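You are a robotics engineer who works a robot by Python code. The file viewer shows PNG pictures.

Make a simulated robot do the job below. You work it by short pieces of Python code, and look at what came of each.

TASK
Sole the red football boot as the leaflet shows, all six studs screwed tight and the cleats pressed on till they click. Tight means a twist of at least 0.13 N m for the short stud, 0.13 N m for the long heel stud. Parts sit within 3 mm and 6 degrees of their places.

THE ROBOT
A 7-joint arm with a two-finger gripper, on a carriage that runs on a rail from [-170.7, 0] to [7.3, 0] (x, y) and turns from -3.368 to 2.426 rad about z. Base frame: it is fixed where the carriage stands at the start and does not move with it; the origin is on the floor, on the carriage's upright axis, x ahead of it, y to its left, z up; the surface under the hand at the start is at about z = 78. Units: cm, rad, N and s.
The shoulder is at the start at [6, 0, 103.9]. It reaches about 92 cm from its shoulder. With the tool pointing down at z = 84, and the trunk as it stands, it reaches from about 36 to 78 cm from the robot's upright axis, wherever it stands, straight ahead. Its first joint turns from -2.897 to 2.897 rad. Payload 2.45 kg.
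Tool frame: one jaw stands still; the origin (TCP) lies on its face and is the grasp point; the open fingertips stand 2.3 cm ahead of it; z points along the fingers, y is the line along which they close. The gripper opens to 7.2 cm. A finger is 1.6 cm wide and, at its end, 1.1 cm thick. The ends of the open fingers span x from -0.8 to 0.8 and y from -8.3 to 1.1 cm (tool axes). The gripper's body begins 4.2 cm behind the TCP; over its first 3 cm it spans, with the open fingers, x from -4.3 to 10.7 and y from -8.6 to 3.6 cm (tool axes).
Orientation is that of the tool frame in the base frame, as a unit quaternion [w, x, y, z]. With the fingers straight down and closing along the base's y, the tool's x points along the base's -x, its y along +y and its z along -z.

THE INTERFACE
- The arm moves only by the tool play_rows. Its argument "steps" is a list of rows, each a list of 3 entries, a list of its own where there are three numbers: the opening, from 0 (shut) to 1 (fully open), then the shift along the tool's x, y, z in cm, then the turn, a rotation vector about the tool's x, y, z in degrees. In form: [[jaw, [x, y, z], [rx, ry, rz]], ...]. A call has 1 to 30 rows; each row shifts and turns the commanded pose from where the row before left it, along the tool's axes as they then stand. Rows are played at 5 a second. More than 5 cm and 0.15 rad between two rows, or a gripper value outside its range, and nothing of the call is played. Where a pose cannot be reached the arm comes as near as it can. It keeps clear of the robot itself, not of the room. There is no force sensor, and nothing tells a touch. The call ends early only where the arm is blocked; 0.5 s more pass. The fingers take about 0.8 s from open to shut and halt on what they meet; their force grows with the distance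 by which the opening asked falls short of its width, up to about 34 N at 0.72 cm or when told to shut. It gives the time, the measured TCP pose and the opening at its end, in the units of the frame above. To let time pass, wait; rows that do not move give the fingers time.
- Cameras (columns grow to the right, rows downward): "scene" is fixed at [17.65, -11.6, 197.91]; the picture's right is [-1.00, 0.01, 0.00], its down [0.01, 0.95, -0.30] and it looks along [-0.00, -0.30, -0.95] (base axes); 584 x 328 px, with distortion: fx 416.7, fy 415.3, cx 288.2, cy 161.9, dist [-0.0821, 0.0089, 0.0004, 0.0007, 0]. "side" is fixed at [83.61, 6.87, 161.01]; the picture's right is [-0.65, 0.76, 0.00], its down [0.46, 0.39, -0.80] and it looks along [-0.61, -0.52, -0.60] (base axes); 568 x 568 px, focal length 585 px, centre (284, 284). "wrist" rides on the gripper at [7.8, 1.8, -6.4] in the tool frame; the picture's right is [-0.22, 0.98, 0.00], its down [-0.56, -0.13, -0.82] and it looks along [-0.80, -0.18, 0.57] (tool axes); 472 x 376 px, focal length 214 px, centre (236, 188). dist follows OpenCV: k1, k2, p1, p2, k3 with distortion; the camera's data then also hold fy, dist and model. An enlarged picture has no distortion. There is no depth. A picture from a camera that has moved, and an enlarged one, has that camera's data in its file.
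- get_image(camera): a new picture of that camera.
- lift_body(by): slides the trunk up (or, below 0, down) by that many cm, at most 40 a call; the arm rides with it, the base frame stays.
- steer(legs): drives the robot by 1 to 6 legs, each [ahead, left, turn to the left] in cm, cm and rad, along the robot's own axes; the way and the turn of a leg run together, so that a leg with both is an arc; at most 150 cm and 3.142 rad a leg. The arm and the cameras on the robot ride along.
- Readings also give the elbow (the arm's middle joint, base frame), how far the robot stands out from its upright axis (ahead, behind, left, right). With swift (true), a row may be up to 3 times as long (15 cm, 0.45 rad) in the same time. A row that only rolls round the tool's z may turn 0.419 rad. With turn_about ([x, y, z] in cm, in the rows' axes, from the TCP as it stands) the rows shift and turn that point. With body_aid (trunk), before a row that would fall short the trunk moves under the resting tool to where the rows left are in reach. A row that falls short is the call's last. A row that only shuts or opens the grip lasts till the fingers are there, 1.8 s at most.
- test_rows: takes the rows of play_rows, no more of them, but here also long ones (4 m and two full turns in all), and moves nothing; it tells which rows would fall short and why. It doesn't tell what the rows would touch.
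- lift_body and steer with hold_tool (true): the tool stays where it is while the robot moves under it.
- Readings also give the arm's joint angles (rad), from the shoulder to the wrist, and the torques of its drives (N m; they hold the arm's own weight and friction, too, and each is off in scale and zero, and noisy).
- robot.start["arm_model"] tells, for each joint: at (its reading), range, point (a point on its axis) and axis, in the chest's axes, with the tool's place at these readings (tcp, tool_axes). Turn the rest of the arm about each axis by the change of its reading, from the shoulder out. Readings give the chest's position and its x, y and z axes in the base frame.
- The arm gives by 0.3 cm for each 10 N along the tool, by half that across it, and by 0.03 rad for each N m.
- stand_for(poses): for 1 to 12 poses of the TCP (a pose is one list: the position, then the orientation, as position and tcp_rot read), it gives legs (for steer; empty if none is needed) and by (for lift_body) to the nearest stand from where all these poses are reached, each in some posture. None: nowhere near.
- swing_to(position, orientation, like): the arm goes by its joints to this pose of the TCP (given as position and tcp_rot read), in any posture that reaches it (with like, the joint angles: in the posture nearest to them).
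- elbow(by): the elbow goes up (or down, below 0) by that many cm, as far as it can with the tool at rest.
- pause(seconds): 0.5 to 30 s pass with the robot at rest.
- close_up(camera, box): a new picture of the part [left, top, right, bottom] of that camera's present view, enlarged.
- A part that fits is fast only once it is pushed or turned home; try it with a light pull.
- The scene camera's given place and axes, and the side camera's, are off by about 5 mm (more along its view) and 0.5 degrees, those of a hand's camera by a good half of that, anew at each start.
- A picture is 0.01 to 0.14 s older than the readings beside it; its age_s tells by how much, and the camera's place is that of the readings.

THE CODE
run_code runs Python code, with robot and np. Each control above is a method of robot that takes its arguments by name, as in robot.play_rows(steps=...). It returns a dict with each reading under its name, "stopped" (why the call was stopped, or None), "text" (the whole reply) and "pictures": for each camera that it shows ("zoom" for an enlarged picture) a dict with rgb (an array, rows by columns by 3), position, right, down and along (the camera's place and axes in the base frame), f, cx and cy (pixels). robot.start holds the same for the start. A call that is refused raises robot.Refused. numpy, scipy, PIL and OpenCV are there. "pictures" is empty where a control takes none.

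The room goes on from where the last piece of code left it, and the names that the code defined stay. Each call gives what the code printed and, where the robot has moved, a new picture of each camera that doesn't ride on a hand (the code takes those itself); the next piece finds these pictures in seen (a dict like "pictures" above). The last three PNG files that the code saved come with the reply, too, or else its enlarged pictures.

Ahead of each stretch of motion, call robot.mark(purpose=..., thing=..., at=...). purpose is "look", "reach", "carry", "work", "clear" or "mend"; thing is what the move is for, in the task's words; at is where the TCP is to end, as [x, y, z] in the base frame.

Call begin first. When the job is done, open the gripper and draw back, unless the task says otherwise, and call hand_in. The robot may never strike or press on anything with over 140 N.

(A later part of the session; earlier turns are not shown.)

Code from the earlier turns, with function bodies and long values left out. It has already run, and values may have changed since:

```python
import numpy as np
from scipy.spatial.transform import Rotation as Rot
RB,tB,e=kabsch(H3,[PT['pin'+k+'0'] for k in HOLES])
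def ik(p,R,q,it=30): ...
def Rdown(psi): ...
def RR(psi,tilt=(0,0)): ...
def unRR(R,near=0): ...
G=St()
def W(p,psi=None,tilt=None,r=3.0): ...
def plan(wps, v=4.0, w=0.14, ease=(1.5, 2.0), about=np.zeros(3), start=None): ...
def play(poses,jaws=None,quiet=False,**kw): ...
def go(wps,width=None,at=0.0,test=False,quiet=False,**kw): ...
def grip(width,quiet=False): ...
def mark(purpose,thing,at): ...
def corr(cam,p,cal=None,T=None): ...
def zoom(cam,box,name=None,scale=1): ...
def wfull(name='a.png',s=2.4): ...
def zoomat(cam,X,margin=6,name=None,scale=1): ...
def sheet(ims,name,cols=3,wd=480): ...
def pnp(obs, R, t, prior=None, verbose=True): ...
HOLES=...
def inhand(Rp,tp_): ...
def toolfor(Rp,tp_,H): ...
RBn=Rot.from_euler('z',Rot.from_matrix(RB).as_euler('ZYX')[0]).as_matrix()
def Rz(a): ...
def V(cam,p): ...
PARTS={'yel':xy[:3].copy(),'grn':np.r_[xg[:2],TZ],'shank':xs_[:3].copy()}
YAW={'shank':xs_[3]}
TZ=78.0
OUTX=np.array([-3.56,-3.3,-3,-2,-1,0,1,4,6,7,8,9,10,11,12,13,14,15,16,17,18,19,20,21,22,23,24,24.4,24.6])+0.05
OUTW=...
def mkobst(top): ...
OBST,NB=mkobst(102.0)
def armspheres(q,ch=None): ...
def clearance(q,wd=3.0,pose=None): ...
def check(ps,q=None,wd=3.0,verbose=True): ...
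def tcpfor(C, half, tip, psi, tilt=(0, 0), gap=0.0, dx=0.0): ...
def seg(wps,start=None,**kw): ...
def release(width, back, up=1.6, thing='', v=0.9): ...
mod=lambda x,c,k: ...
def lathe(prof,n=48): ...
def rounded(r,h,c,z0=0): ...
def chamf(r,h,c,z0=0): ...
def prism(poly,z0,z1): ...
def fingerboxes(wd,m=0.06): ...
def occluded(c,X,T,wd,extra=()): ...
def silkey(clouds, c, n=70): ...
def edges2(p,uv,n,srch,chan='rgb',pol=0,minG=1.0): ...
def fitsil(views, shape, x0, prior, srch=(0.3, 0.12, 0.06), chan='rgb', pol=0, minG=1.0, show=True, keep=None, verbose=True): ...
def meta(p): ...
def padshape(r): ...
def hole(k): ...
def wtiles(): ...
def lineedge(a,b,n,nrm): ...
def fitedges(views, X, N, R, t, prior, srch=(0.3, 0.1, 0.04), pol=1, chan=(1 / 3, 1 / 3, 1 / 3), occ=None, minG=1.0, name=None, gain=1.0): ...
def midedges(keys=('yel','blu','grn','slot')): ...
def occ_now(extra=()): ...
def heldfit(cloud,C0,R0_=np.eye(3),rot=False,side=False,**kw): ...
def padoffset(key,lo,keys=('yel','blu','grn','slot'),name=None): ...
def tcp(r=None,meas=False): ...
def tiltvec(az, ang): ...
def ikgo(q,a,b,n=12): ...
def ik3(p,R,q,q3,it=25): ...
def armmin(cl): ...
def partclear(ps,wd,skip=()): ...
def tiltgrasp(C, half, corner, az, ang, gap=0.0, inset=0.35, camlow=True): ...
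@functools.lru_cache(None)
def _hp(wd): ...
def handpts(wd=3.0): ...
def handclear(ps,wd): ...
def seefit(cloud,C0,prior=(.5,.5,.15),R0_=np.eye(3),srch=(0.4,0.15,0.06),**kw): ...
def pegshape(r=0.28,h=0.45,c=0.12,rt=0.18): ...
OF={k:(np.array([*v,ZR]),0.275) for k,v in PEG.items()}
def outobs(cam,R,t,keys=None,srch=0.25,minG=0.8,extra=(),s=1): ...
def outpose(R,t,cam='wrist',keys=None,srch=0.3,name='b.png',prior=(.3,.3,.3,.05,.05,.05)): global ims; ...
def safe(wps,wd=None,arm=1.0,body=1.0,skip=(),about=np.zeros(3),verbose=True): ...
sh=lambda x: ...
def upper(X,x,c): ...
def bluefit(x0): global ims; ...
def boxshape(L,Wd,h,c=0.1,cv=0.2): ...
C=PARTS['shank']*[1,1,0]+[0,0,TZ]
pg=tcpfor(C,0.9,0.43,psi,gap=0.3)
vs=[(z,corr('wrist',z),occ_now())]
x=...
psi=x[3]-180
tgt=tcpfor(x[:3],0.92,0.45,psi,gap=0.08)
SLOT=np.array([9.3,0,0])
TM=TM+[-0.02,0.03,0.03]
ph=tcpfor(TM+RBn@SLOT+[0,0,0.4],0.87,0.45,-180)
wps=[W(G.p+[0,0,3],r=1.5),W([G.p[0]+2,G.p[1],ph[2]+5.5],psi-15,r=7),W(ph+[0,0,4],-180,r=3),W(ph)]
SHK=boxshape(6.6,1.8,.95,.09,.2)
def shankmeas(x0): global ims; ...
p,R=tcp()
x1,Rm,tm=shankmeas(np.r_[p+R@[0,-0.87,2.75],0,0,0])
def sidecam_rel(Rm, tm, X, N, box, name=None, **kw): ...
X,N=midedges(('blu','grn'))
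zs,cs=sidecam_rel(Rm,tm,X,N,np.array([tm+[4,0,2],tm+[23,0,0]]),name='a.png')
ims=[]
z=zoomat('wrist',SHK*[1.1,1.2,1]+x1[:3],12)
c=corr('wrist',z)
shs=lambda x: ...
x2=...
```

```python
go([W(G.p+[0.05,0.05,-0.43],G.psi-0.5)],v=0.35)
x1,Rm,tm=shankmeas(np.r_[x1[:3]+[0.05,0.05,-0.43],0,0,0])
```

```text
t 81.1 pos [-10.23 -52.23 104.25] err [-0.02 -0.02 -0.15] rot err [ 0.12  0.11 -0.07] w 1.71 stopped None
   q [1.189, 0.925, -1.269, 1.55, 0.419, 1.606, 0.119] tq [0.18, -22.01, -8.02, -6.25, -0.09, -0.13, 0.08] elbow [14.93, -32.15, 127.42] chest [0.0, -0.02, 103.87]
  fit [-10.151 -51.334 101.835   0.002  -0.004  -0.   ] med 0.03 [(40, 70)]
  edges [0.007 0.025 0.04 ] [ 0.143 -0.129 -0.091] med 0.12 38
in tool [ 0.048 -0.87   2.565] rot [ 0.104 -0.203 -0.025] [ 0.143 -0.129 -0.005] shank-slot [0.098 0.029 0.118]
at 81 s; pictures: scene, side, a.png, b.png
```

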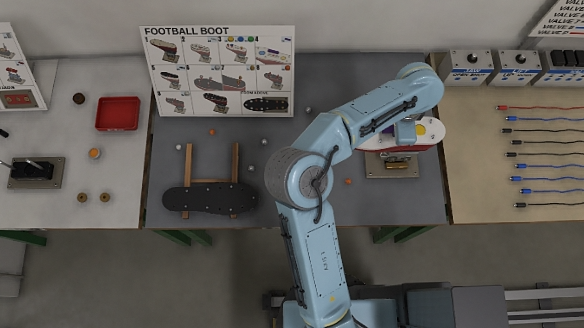

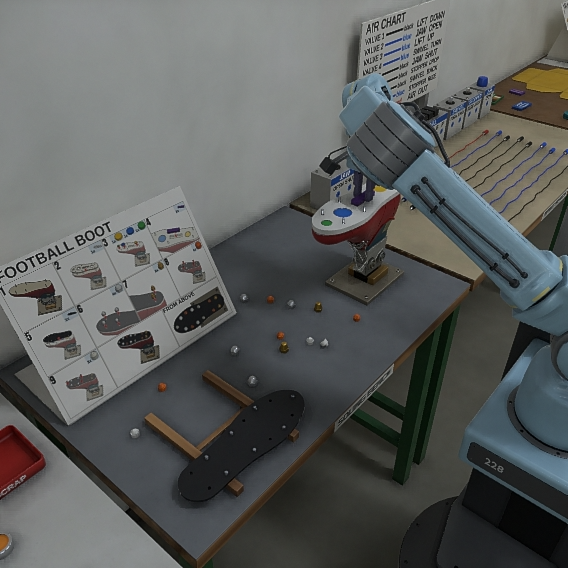

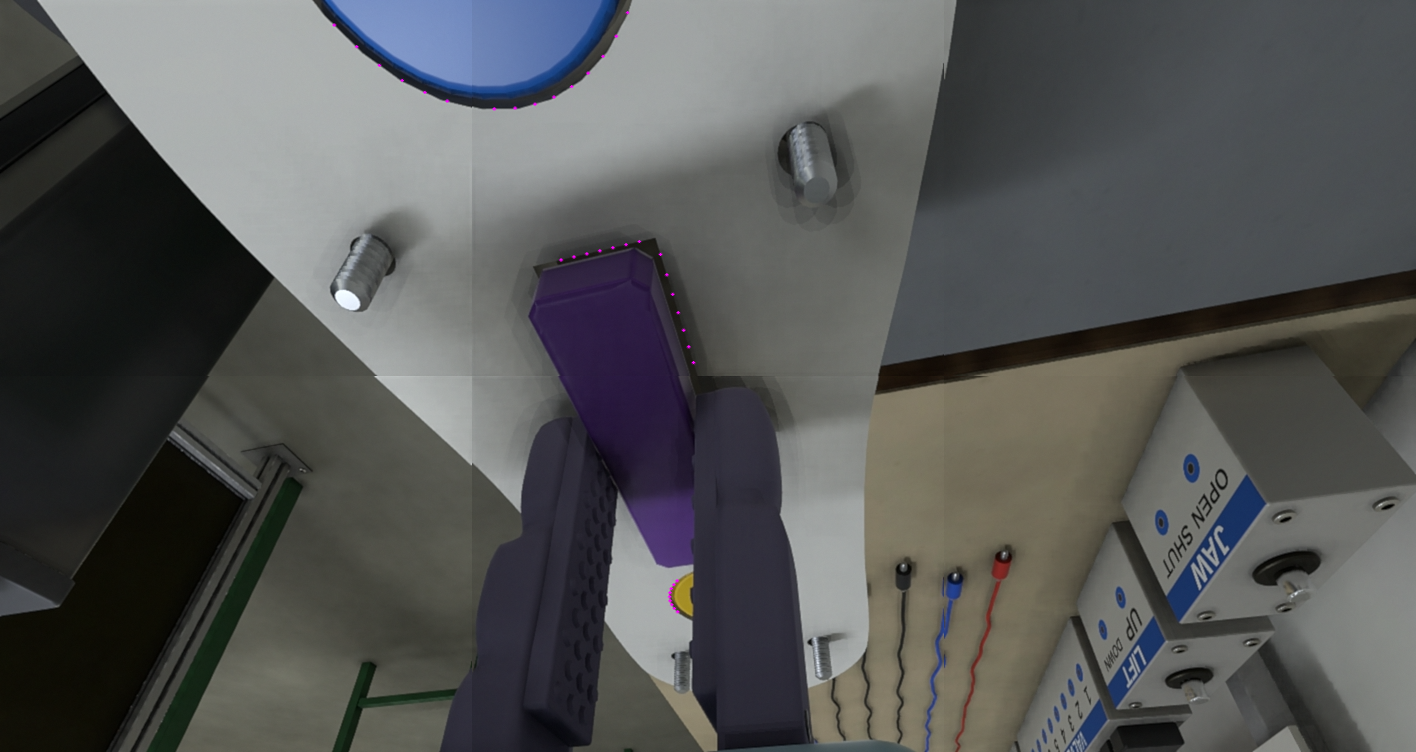

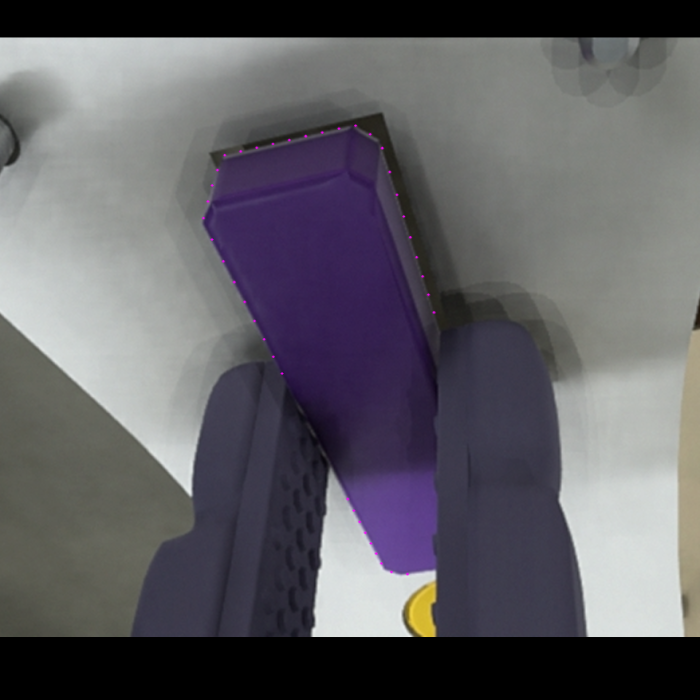

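```python
go([W(G.p+[-0.04,-0.015,-0.08],r=0.03),W(G.p+[-0.04,-0.015,-0.33])],v=0.2)
x1,Rm,tm=shankmeas(np.r_[x1[:3]+[-0.04,-0.015,-0.33],0,0,0])
```

```text
t 82.4 pos [-10.19 -52.35 103.96] err [ 0.06 -0.13 -0.11] rot err [ 0.23 -0.   -0.07] w 1.71 stopped None
   q [1.192, 0.93, -1.265, 1.548, 0.424, 1.602, 0.119] tq [0.05, -22.16, -8.57, -6.32, -0.05, -0.11, 0.14] elbow [14.9, -32.05, 127.16] chest [0.0, -0.03, 103.87]
  fit [-10.318 -51.293 101.399   0.004   0.      0.004] med 0.09 [(40, 70)]
  edges [-0.021  0.105 -0.004] [ 0.027 -0.048  0.045] med 0.09 36
in tool [-0.081 -0.921  2.672] rot [0.23  0.019 0.229] [ 0.027 -0.048  0.13 ] shank-slot [-0.042 -0.01  -0.275]
at 82 s; pictures: scene, side, a.png, b.png
```

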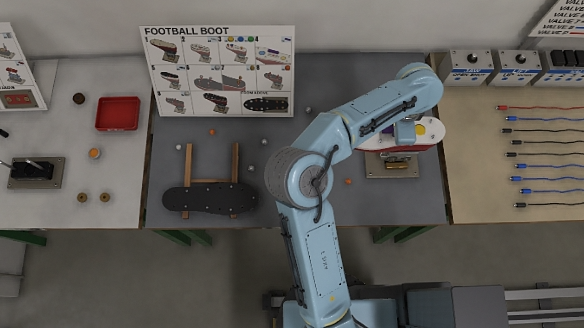

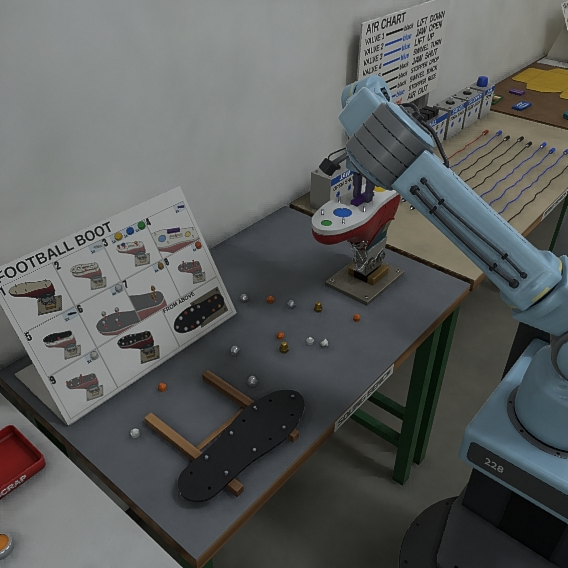

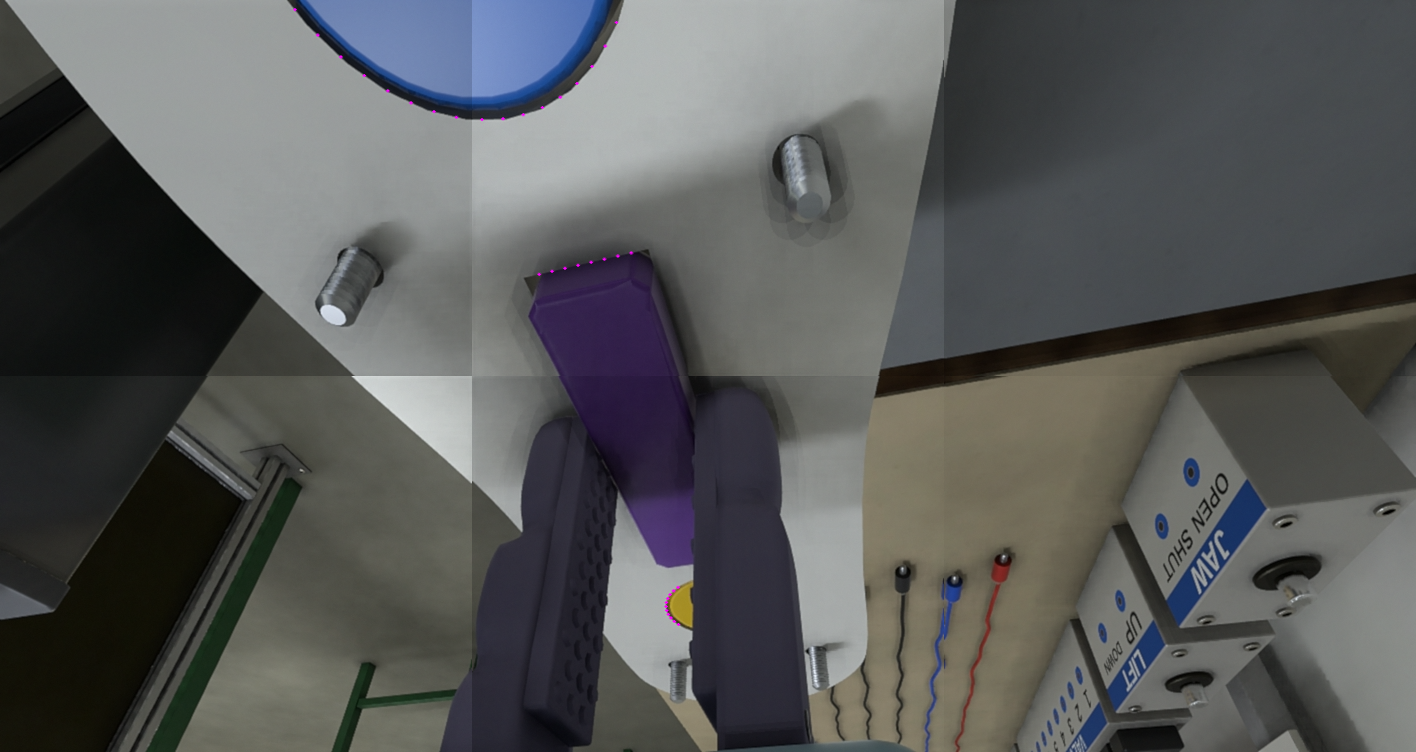

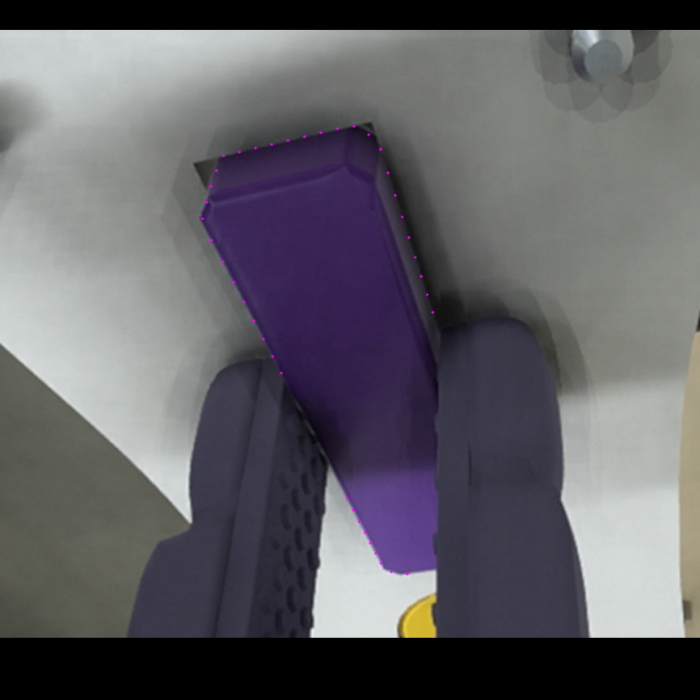

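```python
ps,js,s=release(2.6,0.3,thing='shank'); ps+=seg([W(s[0]+[0,0,1.3])],s,v=0.8,ease=(1,1)); play(ps,[2.6/7.2]*len(ps))
z=zoom('wrist',[120,30,320,190],'a.png',2)
zs=zoomat('side',np.array([tm+[0,0,2],tm+[23,0,0]]),4,name='b.png',scale=1.8)
```

```text
t 84.1 pos [-10.11 -52.65 105.26] err [ 0.14 -0.13 -0.11] rot err [ 0.12  0.11 -0.07] w 2.61 stopped None
   q [1.19, 0.925, -1.283, 1.52, 0.4, 1.642, 0.115] tq [0.48, -21.55, -7.98, -6.46, -0.11, -0.17, 0.13] elbow [15.14, -32.02, 127.37] chest [0.01, -0.02, 103.84]
at 84 s; pictures: scene, side, a.png, b.png
```

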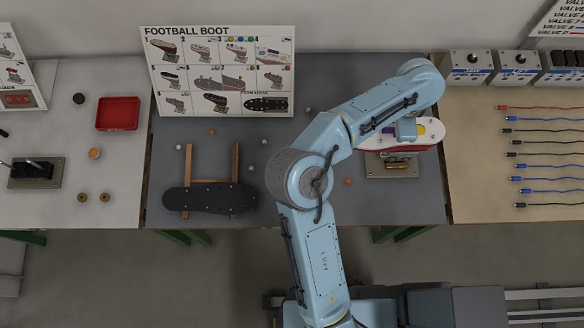

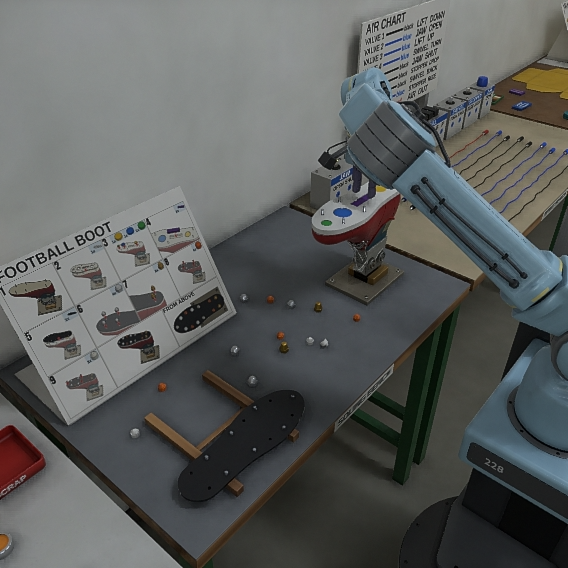

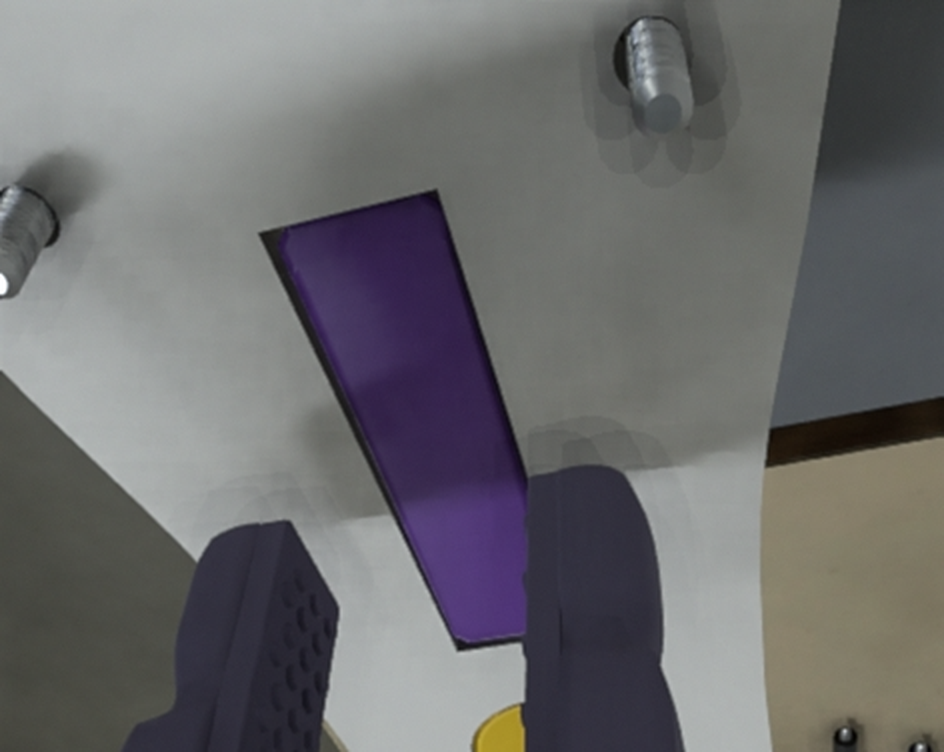

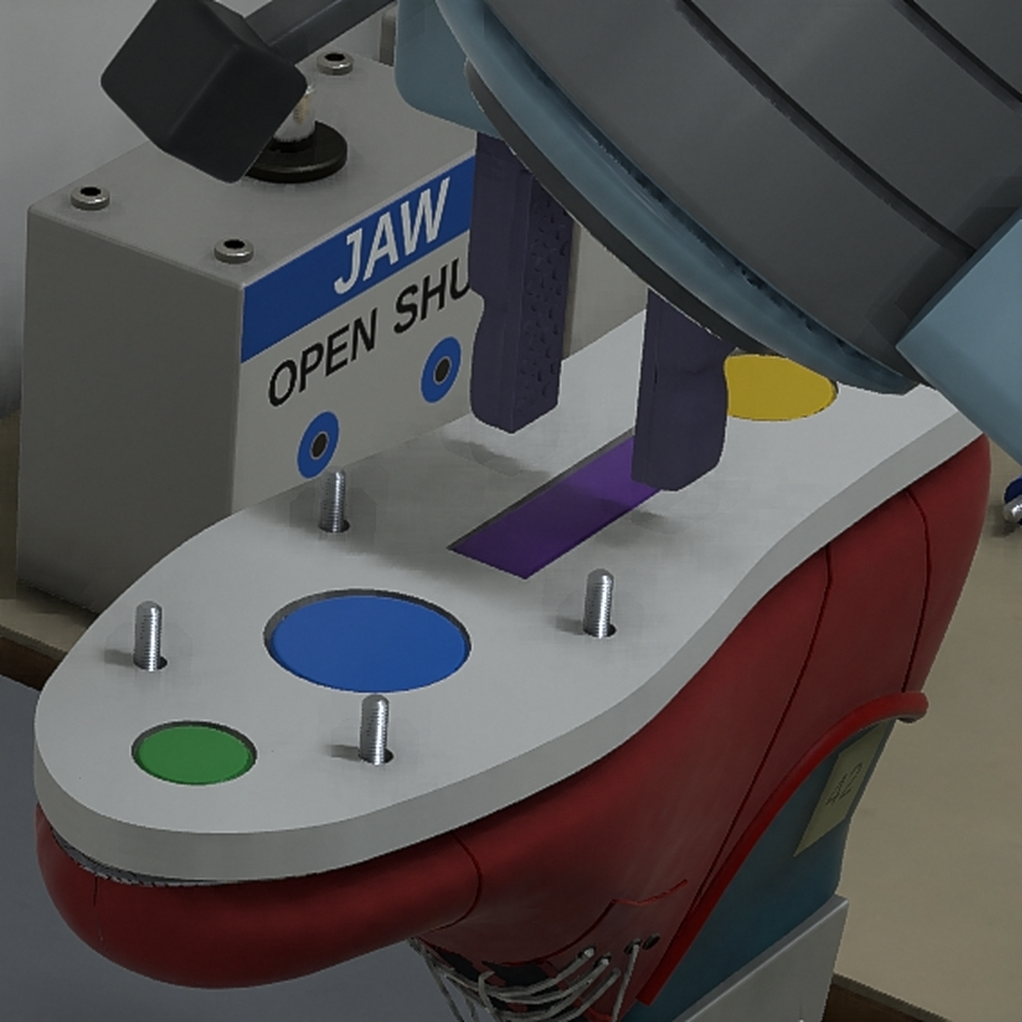

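```python
ims=[]; RO,tO=Rz(180),np.array([49.6,-39.5,79.92])
ob={**{'s'+k:v for k,v in outobs('side',RO,tO).items()},**{'c'+k:v for k,v in outobs('scene',RO,tO).items()}}
RO,tO=pnp(list(ob.values()),RO,tO,prior=np.array([.5,.5,.5,.02,.02,.02])); print(tO,Rot.from_matrix(RO).as_euler('ZYX',degrees=True))
ROG=Rdown(180); psi,tl=unRR(Rz(Rot.from_matrix(RO).as_euler('ZYX',degrees=True)[0])@ROG,0)
pg=tO+RO@[10.0,-(2.975+0.25),2.3+0.05]; pre=pg+[0,0,2.0]
wps=[W(G.p+[0,0,3.5],r=2),W([18,-44,107],-100,r=14),W(pre+[-1,0,7],psi,(0,0),r=4),W(pre)]
q=safe(wps+[W(pg)],6.7); ps=go(wps,test=True)
```

```text
side pH1 [0.065 0.08  0.   ] 0.18 48
  side pH2 [0.078 0.066 0.   ] 0.14 48
  side pM1 [0.075 0.102 0.   ] 0.17 48
  side pM2 [0.09  0.091 0.   ] 0.12 48
  side pF1 [0.09  0.131 0.   ] 0.16 48
  side pF2 [0.108 0.117 0.   ] 0.11 48
  side pT [0.12  0.153 0.   ] 0.19 48
  side heelFar [0.074 0.062 0.   ] 0.23 48
  side heelNear [0.059 0.072 0.   ] 0.24 48
  side midFar [0.107 0.113 0.   ] 0.13 48
  side midNear [0.086 0.126 0.   ] 0.13 48
  side toeFar [0.121 0.139 0.   ] 0.14 48
  side toeNear [0.106 0.148 0.   ] 0.13 48
  scene pH1 [-0.024  0.024  0.   ] 0.19 48
  scene pH2 [-0.018  0.028  0.   ] 0.22 48
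  scene pM1 [-0.011  0.054  0.   ] 0.16 48
  scene pM2 [0.012 0.038 0.   ] 0.16 48
  scene pF1 [-0.011  0.063  0.   ] 0.07 48
  scene pF2 [0.023 0.057 0.   ] 0.35 48
  scene pT [-0.007  0.098  0.   ] 0.07 48
  scene heelFar [-0.014  0.022  0.   ] 0.49 43
  scene heelNear [-0.012  0.025  0.   ] 0.2 48
  scene midFar [-0.003  0.061  0.   ] 0.11 48
  scene midNear [-0.015  0.067  0.   ] 0.09 48
  scene toeFar [ 0.049 -0.005  0.   ] 0.38 48
  scene toeNear [-0.009  0.094  0.   ] 0.08 48
pnp res [ 0.1 -0.1 -0.3 -0.4  0.1 -0.4  0.  -0.3  0.2 -0.3  0.2 -0.2  0.2  0.1  0.1  0.5  0.5  0.3  0.3  0.7  0.5  0.3  0.3  0.6  0.3  0.3  0.1 -0.7  0.6 -0.1 -0.5
 -0.2 -0.7 -0.7 -0.2 -1.  -0.9 -0.9  0.6 -0.1  0.2  0.2 -0.7  0.1  0.4 -0.1 -0.1 -0.2 -2.3 -5.2  0.   0.1 -0.   0.   0.2 -0.   0.1  0.2]
[ 49.584 -39.493  80.039] [-179.823   -0.071    0.053]
  n 48 {'fing': (2.6, 0)} q [ 0.59  0.86 -0.33  1.88  0.4   0.57 -1.45] lim [1.67 1.16 1.27 0.62 2.46 1.17 1.55]
   parts {}
27 every row is in reach
at 84 s; pictures: scene, side, 382_zoom.png, 383_zoom.png, 384_zoom.png
```

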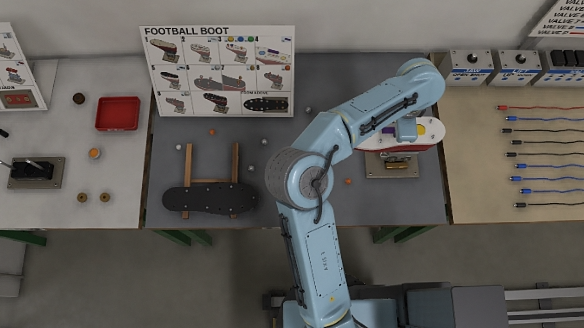

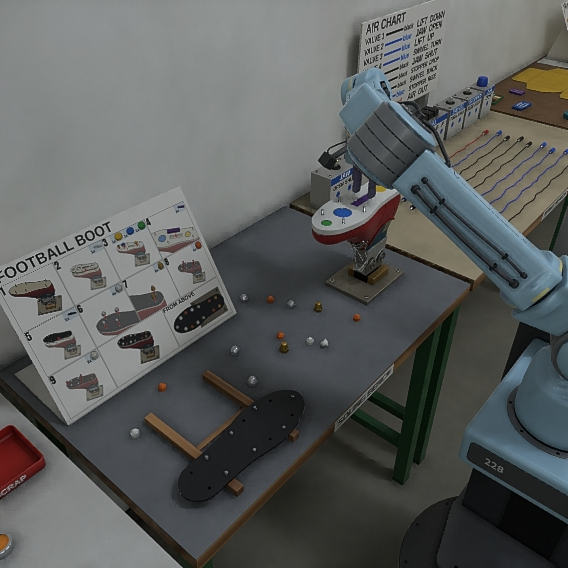

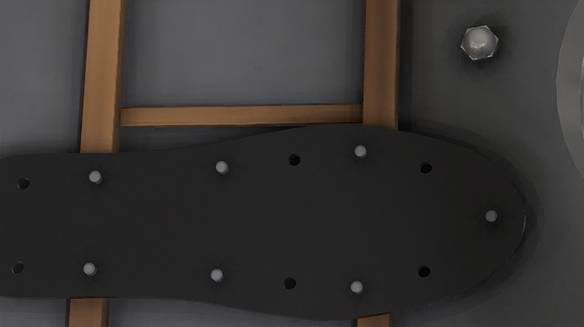

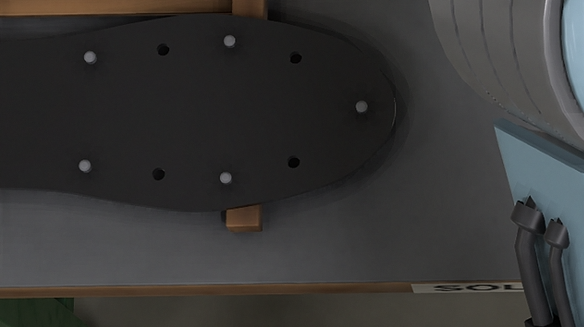

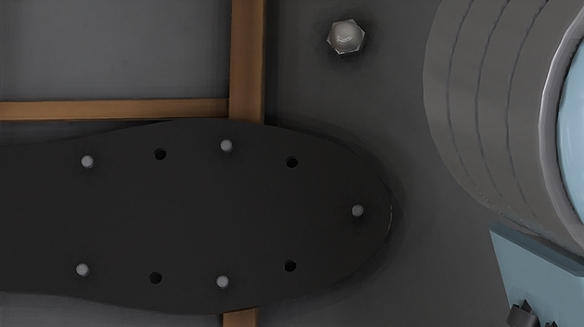

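```python
mark('reach','outsole',pg)
go(wps,width=6.7,at=0.3,v=3.8)
Rw,tw=outpose(RO,tO,prior=(.3,.3,.3,.004,.004,.004)); wfull()
```

```text
t 90.0 pos [ 39.65 -36.36  84.39] err [ 0.07 -0.06 -0.01] rot err [ 0.   -0.23 -0.06] w 6.7 stopped None
   q [0.583, 0.819, -0.337, 1.887, 0.36, 0.604, -1.428] tq [0.88, -23.6, -2.67, -5.71, 0.02, -0.32, 0.03] elbow [32.06, -18.64, 129.23] chest [-0.01, -0.01, 103.86]
  wrist pH1 [-0.04   0.078 -0.   ] 0.48 48
  wrist pM1 [ 0.001  0.071 -0.   ] 0.55 48
  wrist pM2 [-0.029  0.052  0.   ] 0.75 48
  wrist pF1 [0.017 0.051 0.   ] 0.75 48
  wrist heelNear [-0.07   0.096  0.   ] 0.06 48
  wrist midFar [-0.002  0.045  0.   ] 0.79 46
  wrist midNear [0.009 0.065 0.   ] 0.72 48
pnp res [-0.3  0.1 -0.   0.1  0.4 -0.2 -0.1 -0.1  0.2 -0.  -0.3 -0.3]
tcp in sole [ 9.965 -3.254  4.298] [-0.1    0.227 -0.044]
at 90 s; pictures: scene, side, b.png, a.png
```

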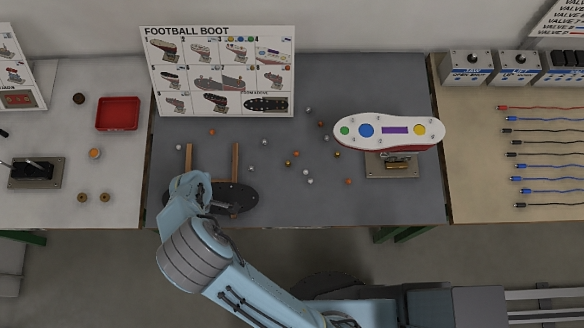

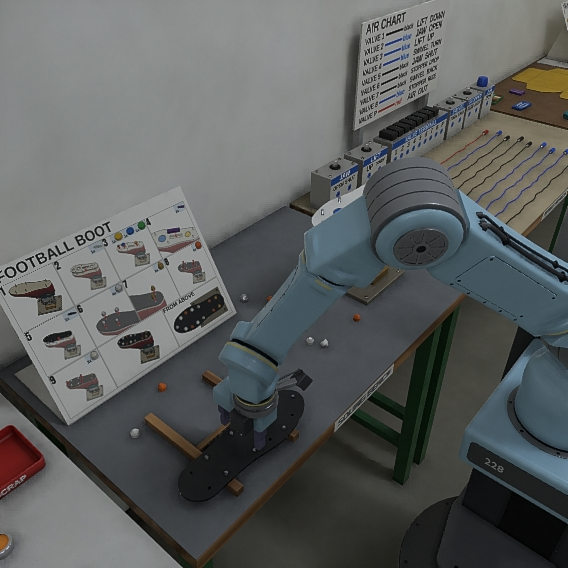

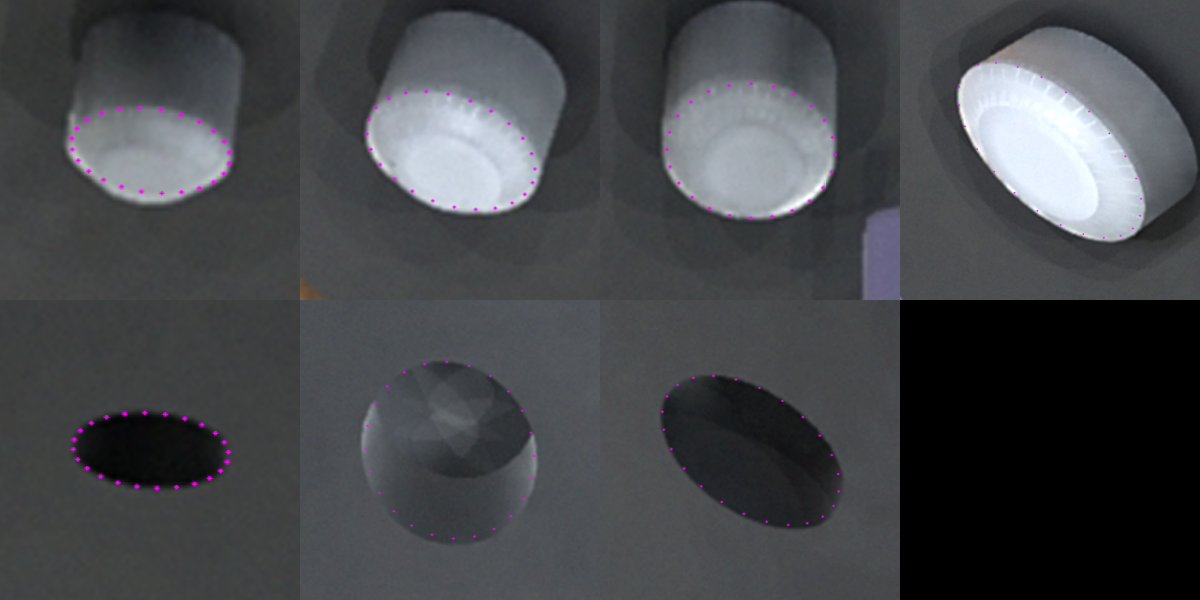

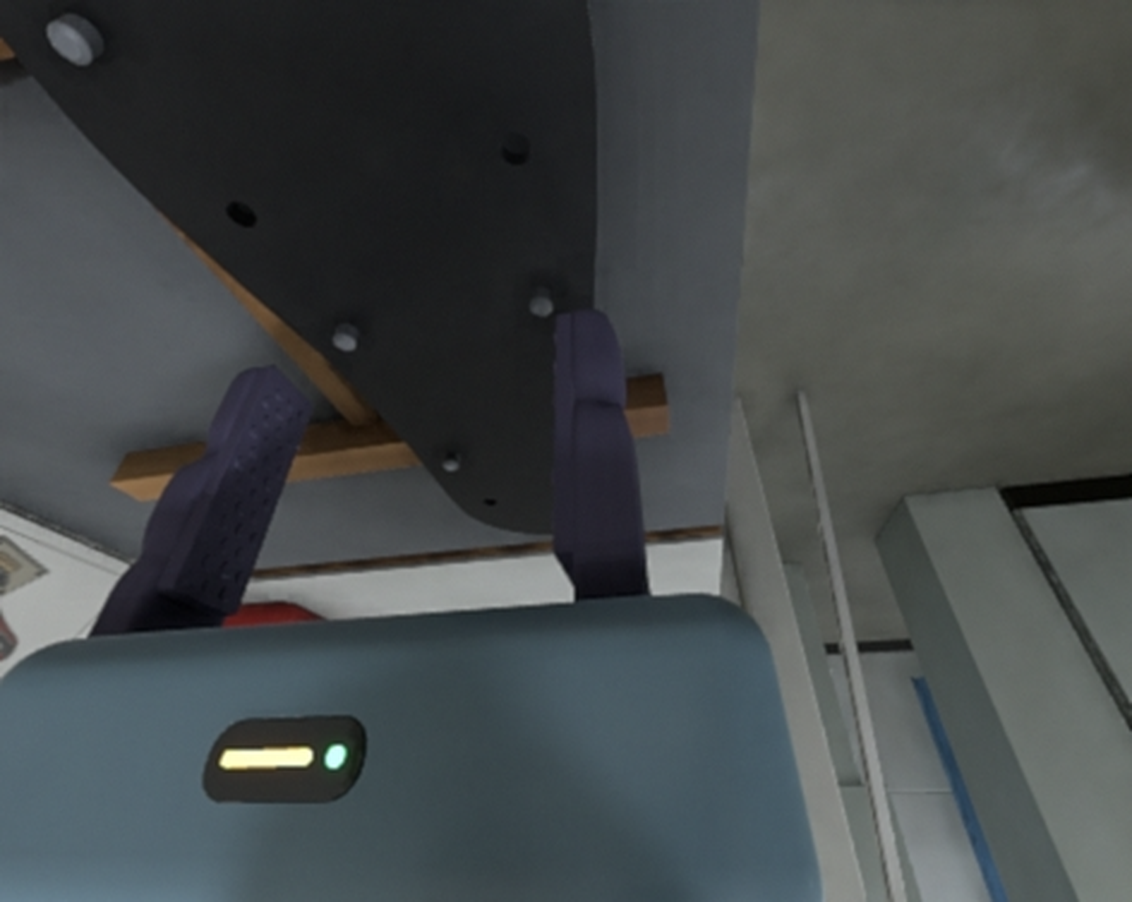

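```python
d=Rw@(np.array([9.9,-3.08,2.34])-Rw.T@(G.p-tw))
go([W(G.p+d*[1,1,0.5],r=0.5),W(G.p+d)],v=0.9,quiet=True)
grip(0)
p,R=tcp(); Rh=R@ROG.T; th=p-Rh@[9.9,-2.92,2.34]
Rh,th=outpose(Rh,th,name=None,prior=(.2,.2,.2,.005,.005,.005)); HO=inhand(Rh,th)
pt,Rt=toolfor(RBn,tB+[0,0,2.2+1.0+0.5],HO); psi,tl=unRR(Rt,-180); print(pt,psi,tl)
wps=[W(G.p+[0,0,5],r=3),W([31,-44,101],-95,r=10),W([17,-52,110],-165,r=8),W(pt+[0,0,3.5],psi,tl,r=4),W(pt)]
safe(wps)
OUT3=np.array([[x,s*np.interp(x,OUTX,OUTW),-0.5] for x in np.linspace(-3.5,24.6,30) for s in (-1,0,1)])
q=np.array(G.last['joint angles']); m=[]
for p_,a,t in plan(wps,v=1.5,w=0.08,ease=(0,0)):
    R_=RR(a,t); q=ik(p_,R_,q); Xo=OUT3@(R_@HO[0]).T+p_+R_@HO[1]
    m.append([OBST.query(Xo)[0].min(),min(np.linalg.norm(Xo-s[0],axis=1).min()-s[1] for s in armspheres(q) if s[2] in('upper','elbow','fore')),np.hypot(Xo[:,0]-6,Xo[:,1]).min()])
print(np.round(np.array(m).T,1))
```

```text
t 92.1 pos [ 39.63 -36.69  82.41] err [-0.01 -0.22 -0.03] rot err [ 0.   -0.23 -0.06] w 5.83 stopped None
   q [0.606, 0.859, -0.312, 1.874, 0.38, 0.565, -1.431] tq [0.13, -23.8, -3.08, -5.55, -0.05, -0.27, 0.16] elbow [32.66, -19.94, 127.39] chest [0.0, -0.02, 103.86]
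  wrist pH1 [ 0.085 -0.041  0.   ] 0.39 44
  wrist heelNear [ 0.135 -0.042  0.   ] 0.13 48
  wrist midFar [-0.021  0.008  0.   ] 0.7 42
  wrist midNear [-0.004 -0.002  0.   ] 0.54 48
pnp res [-0.4  0.   0.3  0.1  0.1 -0.1  0.1 -0.1 -0.4 -0.1  0.6  0.2]
tcp in sole [ 9.922 -2.944  2.387] [-0.019  0.167 -0.064]
[ -9.569 -54.431 106.755] -179.97843376694308 [-0.019  0.167]
  n 57 {'fing': (2.5, 56)} q [ 1.22  0.9  -1.23  1.43  0.35  1.67  0.17] lim [1.64 1.15 1.26 0.68 2.5  1.12 1.58]
   parts {}
[[22.1 22.4 22.7 22.8 22.  21.3 20.7 20.1 19.6 19.1 18.7 18.3 17.9 17.7 17.4 17.3 17.2 17.1 16.9 16.9 16.9 17.  17.1 16.8 15.4 14.  12.6 11.3  9.8  8.5  7.2
   5.9  4.7  3.8  3.3  3.4  3.9  4.3  4.6  4.9  5.   5.1  5.2  5.2  5.2  5.2  5.2  5.3  5.3  5.3  5.3  5.3  5.3  5.2  4.7  3.4  1.9]
 [16.1 16.1 16.1 16.1 16.1 16.1 16.1 16.1 16.1 16.1 16.1 16.1 16.1 16.1 16.1 16.1 16.1 16.1 16.1 16.1 16.1 16.1 16.1 16.1 16.1 16.1 16.1 16.1 16.1 16.1 16.1
  16.1 16.1 16.1 16.1 16.1 16.1 16.1 16.1 16.1 16.1 16.1 16.1 16.1 16.1 16.1 16.1 16.1 16.1 16.1 16.1 16.1 16.1 16.1 16.1 16.1 16.1]
 [42.  42.  41.6 40.9 40.2 39.5 38.9 38.3 37.7 37.2 36.7 36.2 35.7 35.4 35.2 35.1 35.  35.  35.1 35.4 35.7 35.9 36.2 36.5 37.  37.5 38.  38.5 39.1 39.7 40.4
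  41.1 41.7 42.3 42.9 43.3 43.7 44.  44.3 44.5 44.6 44.6 44.6 44.6 44.7 44.8 44.9 45.1 45.3 45.5 45.8 46.2 46.5 46.9 47.4 47.5 47.5]]
at 92 s; pictures: scene, side, 400_zoom.png, 401_zoom.png, 402_zoom.png
```

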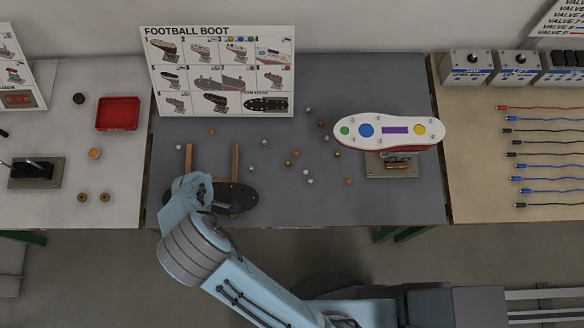

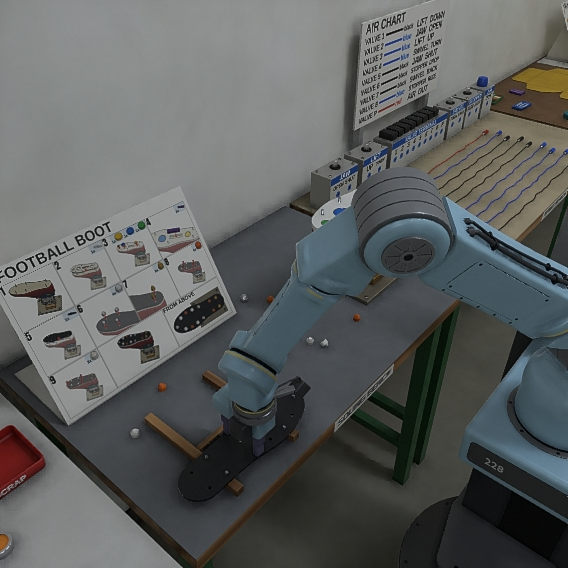

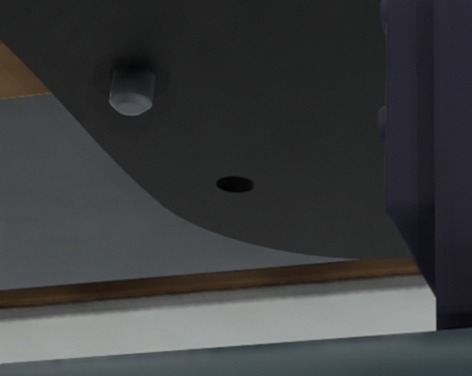

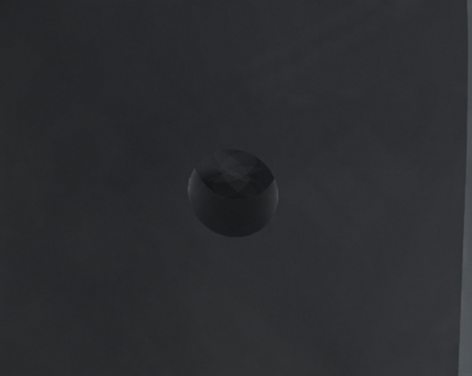

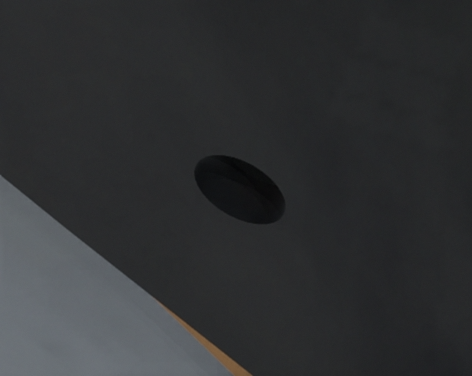

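```python
mark('carry','outsole',pt-[0,0,2.2])
wps=[W(G.p+[0,0,4],-6,r=3),W([31,-44,104],-88,r=10),W([17,-52,111],-148,r=8),W(pt+[0,0,3.5],psi,tl,r=4),W(pt)]
ps=plan(wps,v=3.8,w=0.14,ease=(3,3)); print(len(ps))
m=[OBST.query(OUT3@(RR(a,t)@HO[0]).T+p_+RR(a,t)@HO[1])[0].min() for p_,a,t in ps]; print(np.round(m,1)); assert min(m[:-2])>3
safe(wps)
go(wps,v=3.8,w=0.14,ease=(3,3))
def outheld(name='b.png'):
    global ims,HO
    p,R=tcp(); ims=[]
    Rh,th=outpose(R@HO[0],p+R@HO[1],name=None,srch=0.15,prior=(.1,.1,.1,.01,.01,.01)); HO=inhand(Rh,th); ims=[]
    ob={**{'s'+k:v for k,v in outobs('side',Rh,th).items()},**{'c'+k:v for k,v in outobs('scene',Rh,th).items()}}
    sheet(ims,name,cols=8,wd=170)
    Rh,th=pnp(list(ob.values()),Rh,th,prior=np.array([.15,.15,.15,.003,.003,.003])); print(list(ob))
    for k in HOLES: print(k,RBn.T@(th+Rh@OF[k][0]-tB)-[*HOLES[k],0])
    return Rh,th
Rh,th=outheld(); wfull()
```

```text
29
[22.1 22.6 22.  20.9 20.  19.3 18.8 18.3 18.1 18.  17.9 17.9 18.  15.6 12.9 10.3  8.   6.   5.   5.4  5.8  5.9  5.8  5.7  5.6  5.4  4.3  2.5  1.9]
  n 52 {'fing': (2.5, 51)} q [ 1.21  0.92 -1.26  1.43  0.36  1.69  0.15] lim [1.65 1.14 1.29 0.68 2.49 1.11 1.6 ]
   parts {}
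t 98.3 pos [ -9.45 -54.48 106.72] err [ 0.12 -0.05 -0.04] rot err [-0.1  -0.17 -0.25] w 5.83 stopped None
   q [1.21, 0.92, -1.258, 1.436, 0.361, 1.688, 0.155] tq [0.8, -22.84, -8.11, -6.59, -0.11, -0.1, 0.09] elbow [13.99, -32.14, 127.64] chest [0.0, -0.03, 103.91]
  wrist pH1 [-0.     0.004 -0.   ] 0.27 43
  wrist heelNear [-0.022  0.01   0.   ] 0.08 48
  wrist midFar [ 0.001 -0.019 -0.   ] 0.59 34
  wrist midNear [ 0.003 -0.005 -0.   ] 0.72 48
pnp res [ 0.2  0.1 -0.2 -0.1 -0.  -0.   0.   0.   0.1 -0.1  0.1 -0.2]
tcp in sole [ 9.919 -2.932  2.385] [0.02  0.089 0.022]
  side pH1 [0.182 0.32  0.   ] 0.36 25
  side pH2 [-0.192 -0.406  0.   ] 0.77 22
  side pF1 [ 0.129  0.066 -0.   ] 0.18 48
  side pF2 [ 0.13   0.068 -0.   ] 0.19 48
  side pT [0.122 0.071 0.   ] 0.17 48
  side heelNear [-0.258  0.019  0.   ] 0.48 23
  side midFar [0.131 0.061 0.   ] 0.08 48
  side midNear [ 0.13   0.057 -0.   ] 0.09 48
  side toeFar [0.119 0.064 0.   ] 0.07 48
  side toeNear [ 0.119  0.06  -0.   ] 0.04 48
  scene pF1 [0.064 0.061 0.   ] 0.18 48
  scene pF2 [-0.027  0.048 -0.   ] 0.3 18
  scene heelNear [0.11  0.045 0.   ] 0.37 42
  scene midFar [0.128 0.029 0.   ] 0.53 36
  scene midNear [ 0.057  0.047 -0.   ] 0.14 48
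  scene toeFar [-0.051  0.141  0.   ] 0.21 11
  scene toeNear [-0.088  0.132  0.   ] 0.37 21
pnp res [ 0.1 -0.1 -0.1 -0.1  0.1 -0.4  0.   0.3  0.4  0.4 -0.1  0.1  0.3  0.2 -1.5 -1.   0.7 -0.7  2.5  1.  -2.1 -0.2  0.5  0.1 -0.3 -0.2 -0.4  0.4]
['spF1', 'spF2', 'spT', 'smidFar', 'smidNear', 'stoeFar', 'stoeNear', 'cpF1', 'cheelNear', 'cmidFar', 'cmidNear']
heelFar [0.095 0.069 3.645]
heelNear [0.12  0.068 3.637]
midFar [ 0.089 -0.011  3.672]
midNear [ 0.126 -0.011  3.659]
toeFar [ 0.092 -0.05   3.684]
toeNear [ 0.123 -0.05   3.673]
at 98 s; pictures: scene, side, b.png, a.png
```

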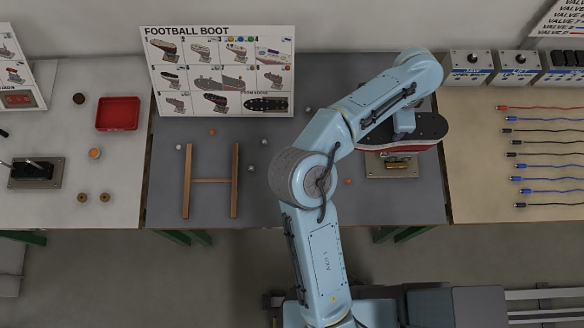

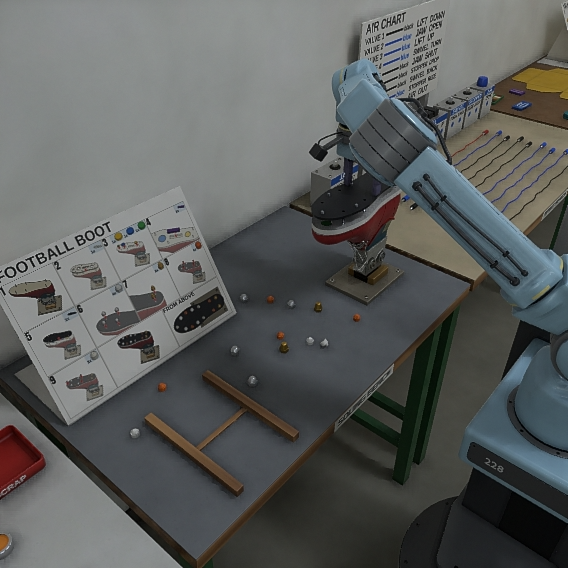

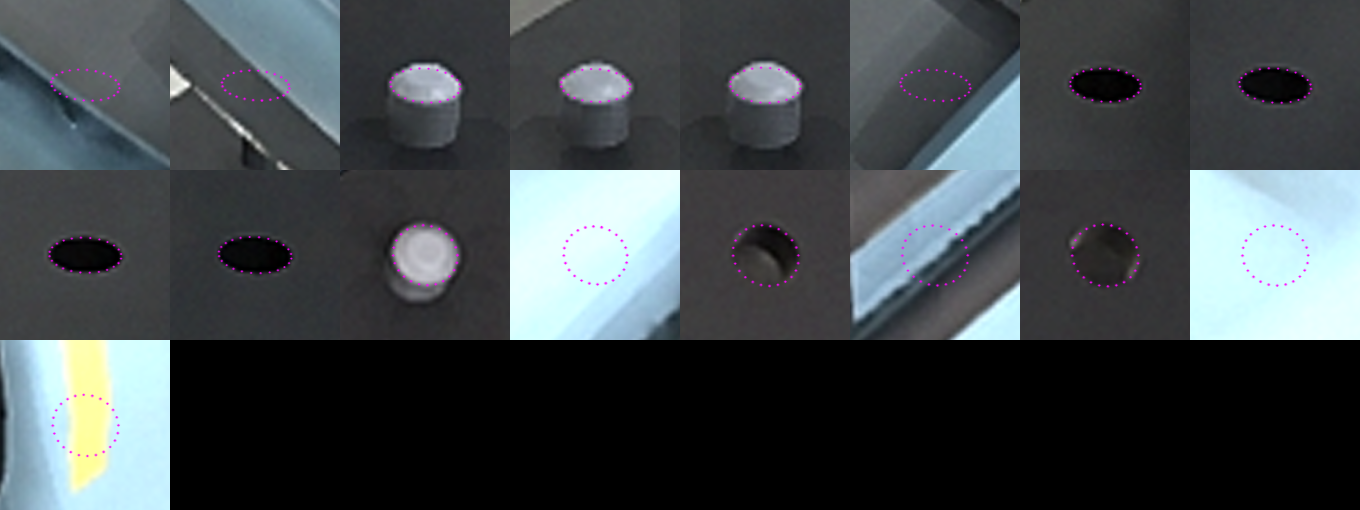

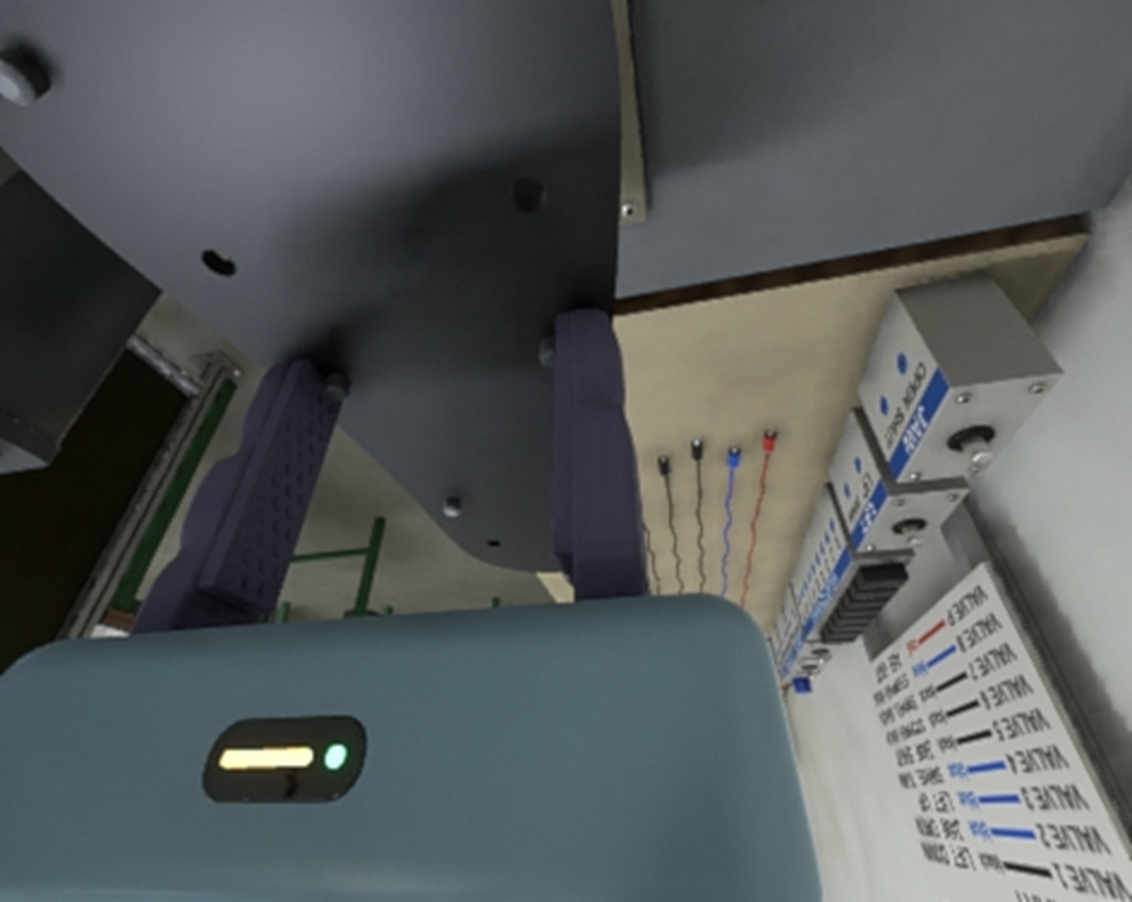

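```python
_occ=occluded
def outheld(name='b.png'):
    global ims,HO,occluded
    p,R=tcp(); ims=[]
    Rh,th=R@HO[0],p+R@HO[1]
    occluded=lambda c,X,*a:np.zeros(len(X),bool)
    try: ob={**{'s'+k:v for k,v in outobs('side',Rh,th,['pF1','pF2','pT','midFar','midNear','toeFar','toeNear']).items()},**{'c'+k:v for k,v in outobs('scene',Rh,th,['pF1','midNear','pH1','heelFar','heelNear']).items()}}
    finally: occluded=_occ
    sheet(ims,name,cols=6,wd=220)
    ob={k:(v[0],v[1],v[2],v[3]*(2.5 if k.startswith('cheel') else 1)) for k,v in ob.items()}
    Rh,th=pnp(list(ob.values()),Rh,th,prior=np.array([.15,.15,.15,.003,.003,.003])); print(list(ob))
    for k in HOLES: print(k,RBn.T@(th+Rh@OF[k][0]-tB)-[*HOLES[k],0])
    return Rh,th
Rh,th=outheld()
z=zoomat('scene',np.array([[-24,-56,104],[-4,-46,104]]),name='a.png',scale=2)
```

```text
side pF1 [0.129 0.066 0.   ] 0.18 48
  side pF2 [ 0.129  0.068 -0.   ] 0.18 48
  side pT [ 0.122  0.071 -0.   ] 0.17 48
  side midFar [ 0.131  0.061 -0.   ] 0.1 48
  side midNear [0.13  0.057 0.   ] 0.09 48
  side toeFar [0.12  0.064 0.   ] 0.09 48
  side toeNear [ 0.119  0.061 -0.   ] 0.04 48
  scene pF1 [0.064 0.061 0.   ] 0.17 48
  scene midNear [ 0.057  0.045 -0.   ] 0.19 48
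  scene pH1 [0.096 0.046 0.   ] 0.16 48
  scene heelFar [0.106 0.046 0.   ] 0.17 48
  scene heelNear [ 0.112  0.041 -0.   ] 0.18 42
pnp res [ 0.1 -0.   0.1 -0.  -0.  -0.4  0.3  0.3  0.5  0.5  0.1  0.1  0.2  0.2 -0.8 -1.3 -1.4 -0.2  0.7 -0.5  0.4 -0.2  0.6 -0.1  0.5  0.1 -0.4 -0.2 -0.3  0.2]
['spF1', 'spF2', 'spT', 'smidFar', 'smidNear', 'stoeFar', 'stoeNear', 'cpF1', 'cmidNear', 'cpH1', 'cheelFar', 'cheelNear']
heelFar [0.082 0.07  3.638]
heelNear [0.109 0.07  3.63 ]
midFar [ 0.075 -0.016  3.664]
midNear [ 0.115 -0.016  3.652]
toeFar [ 0.078 -0.058  3.674]
toeNear [ 0.111 -0.058  3.664]
at 98 s; pictures: b.png, a.png
```

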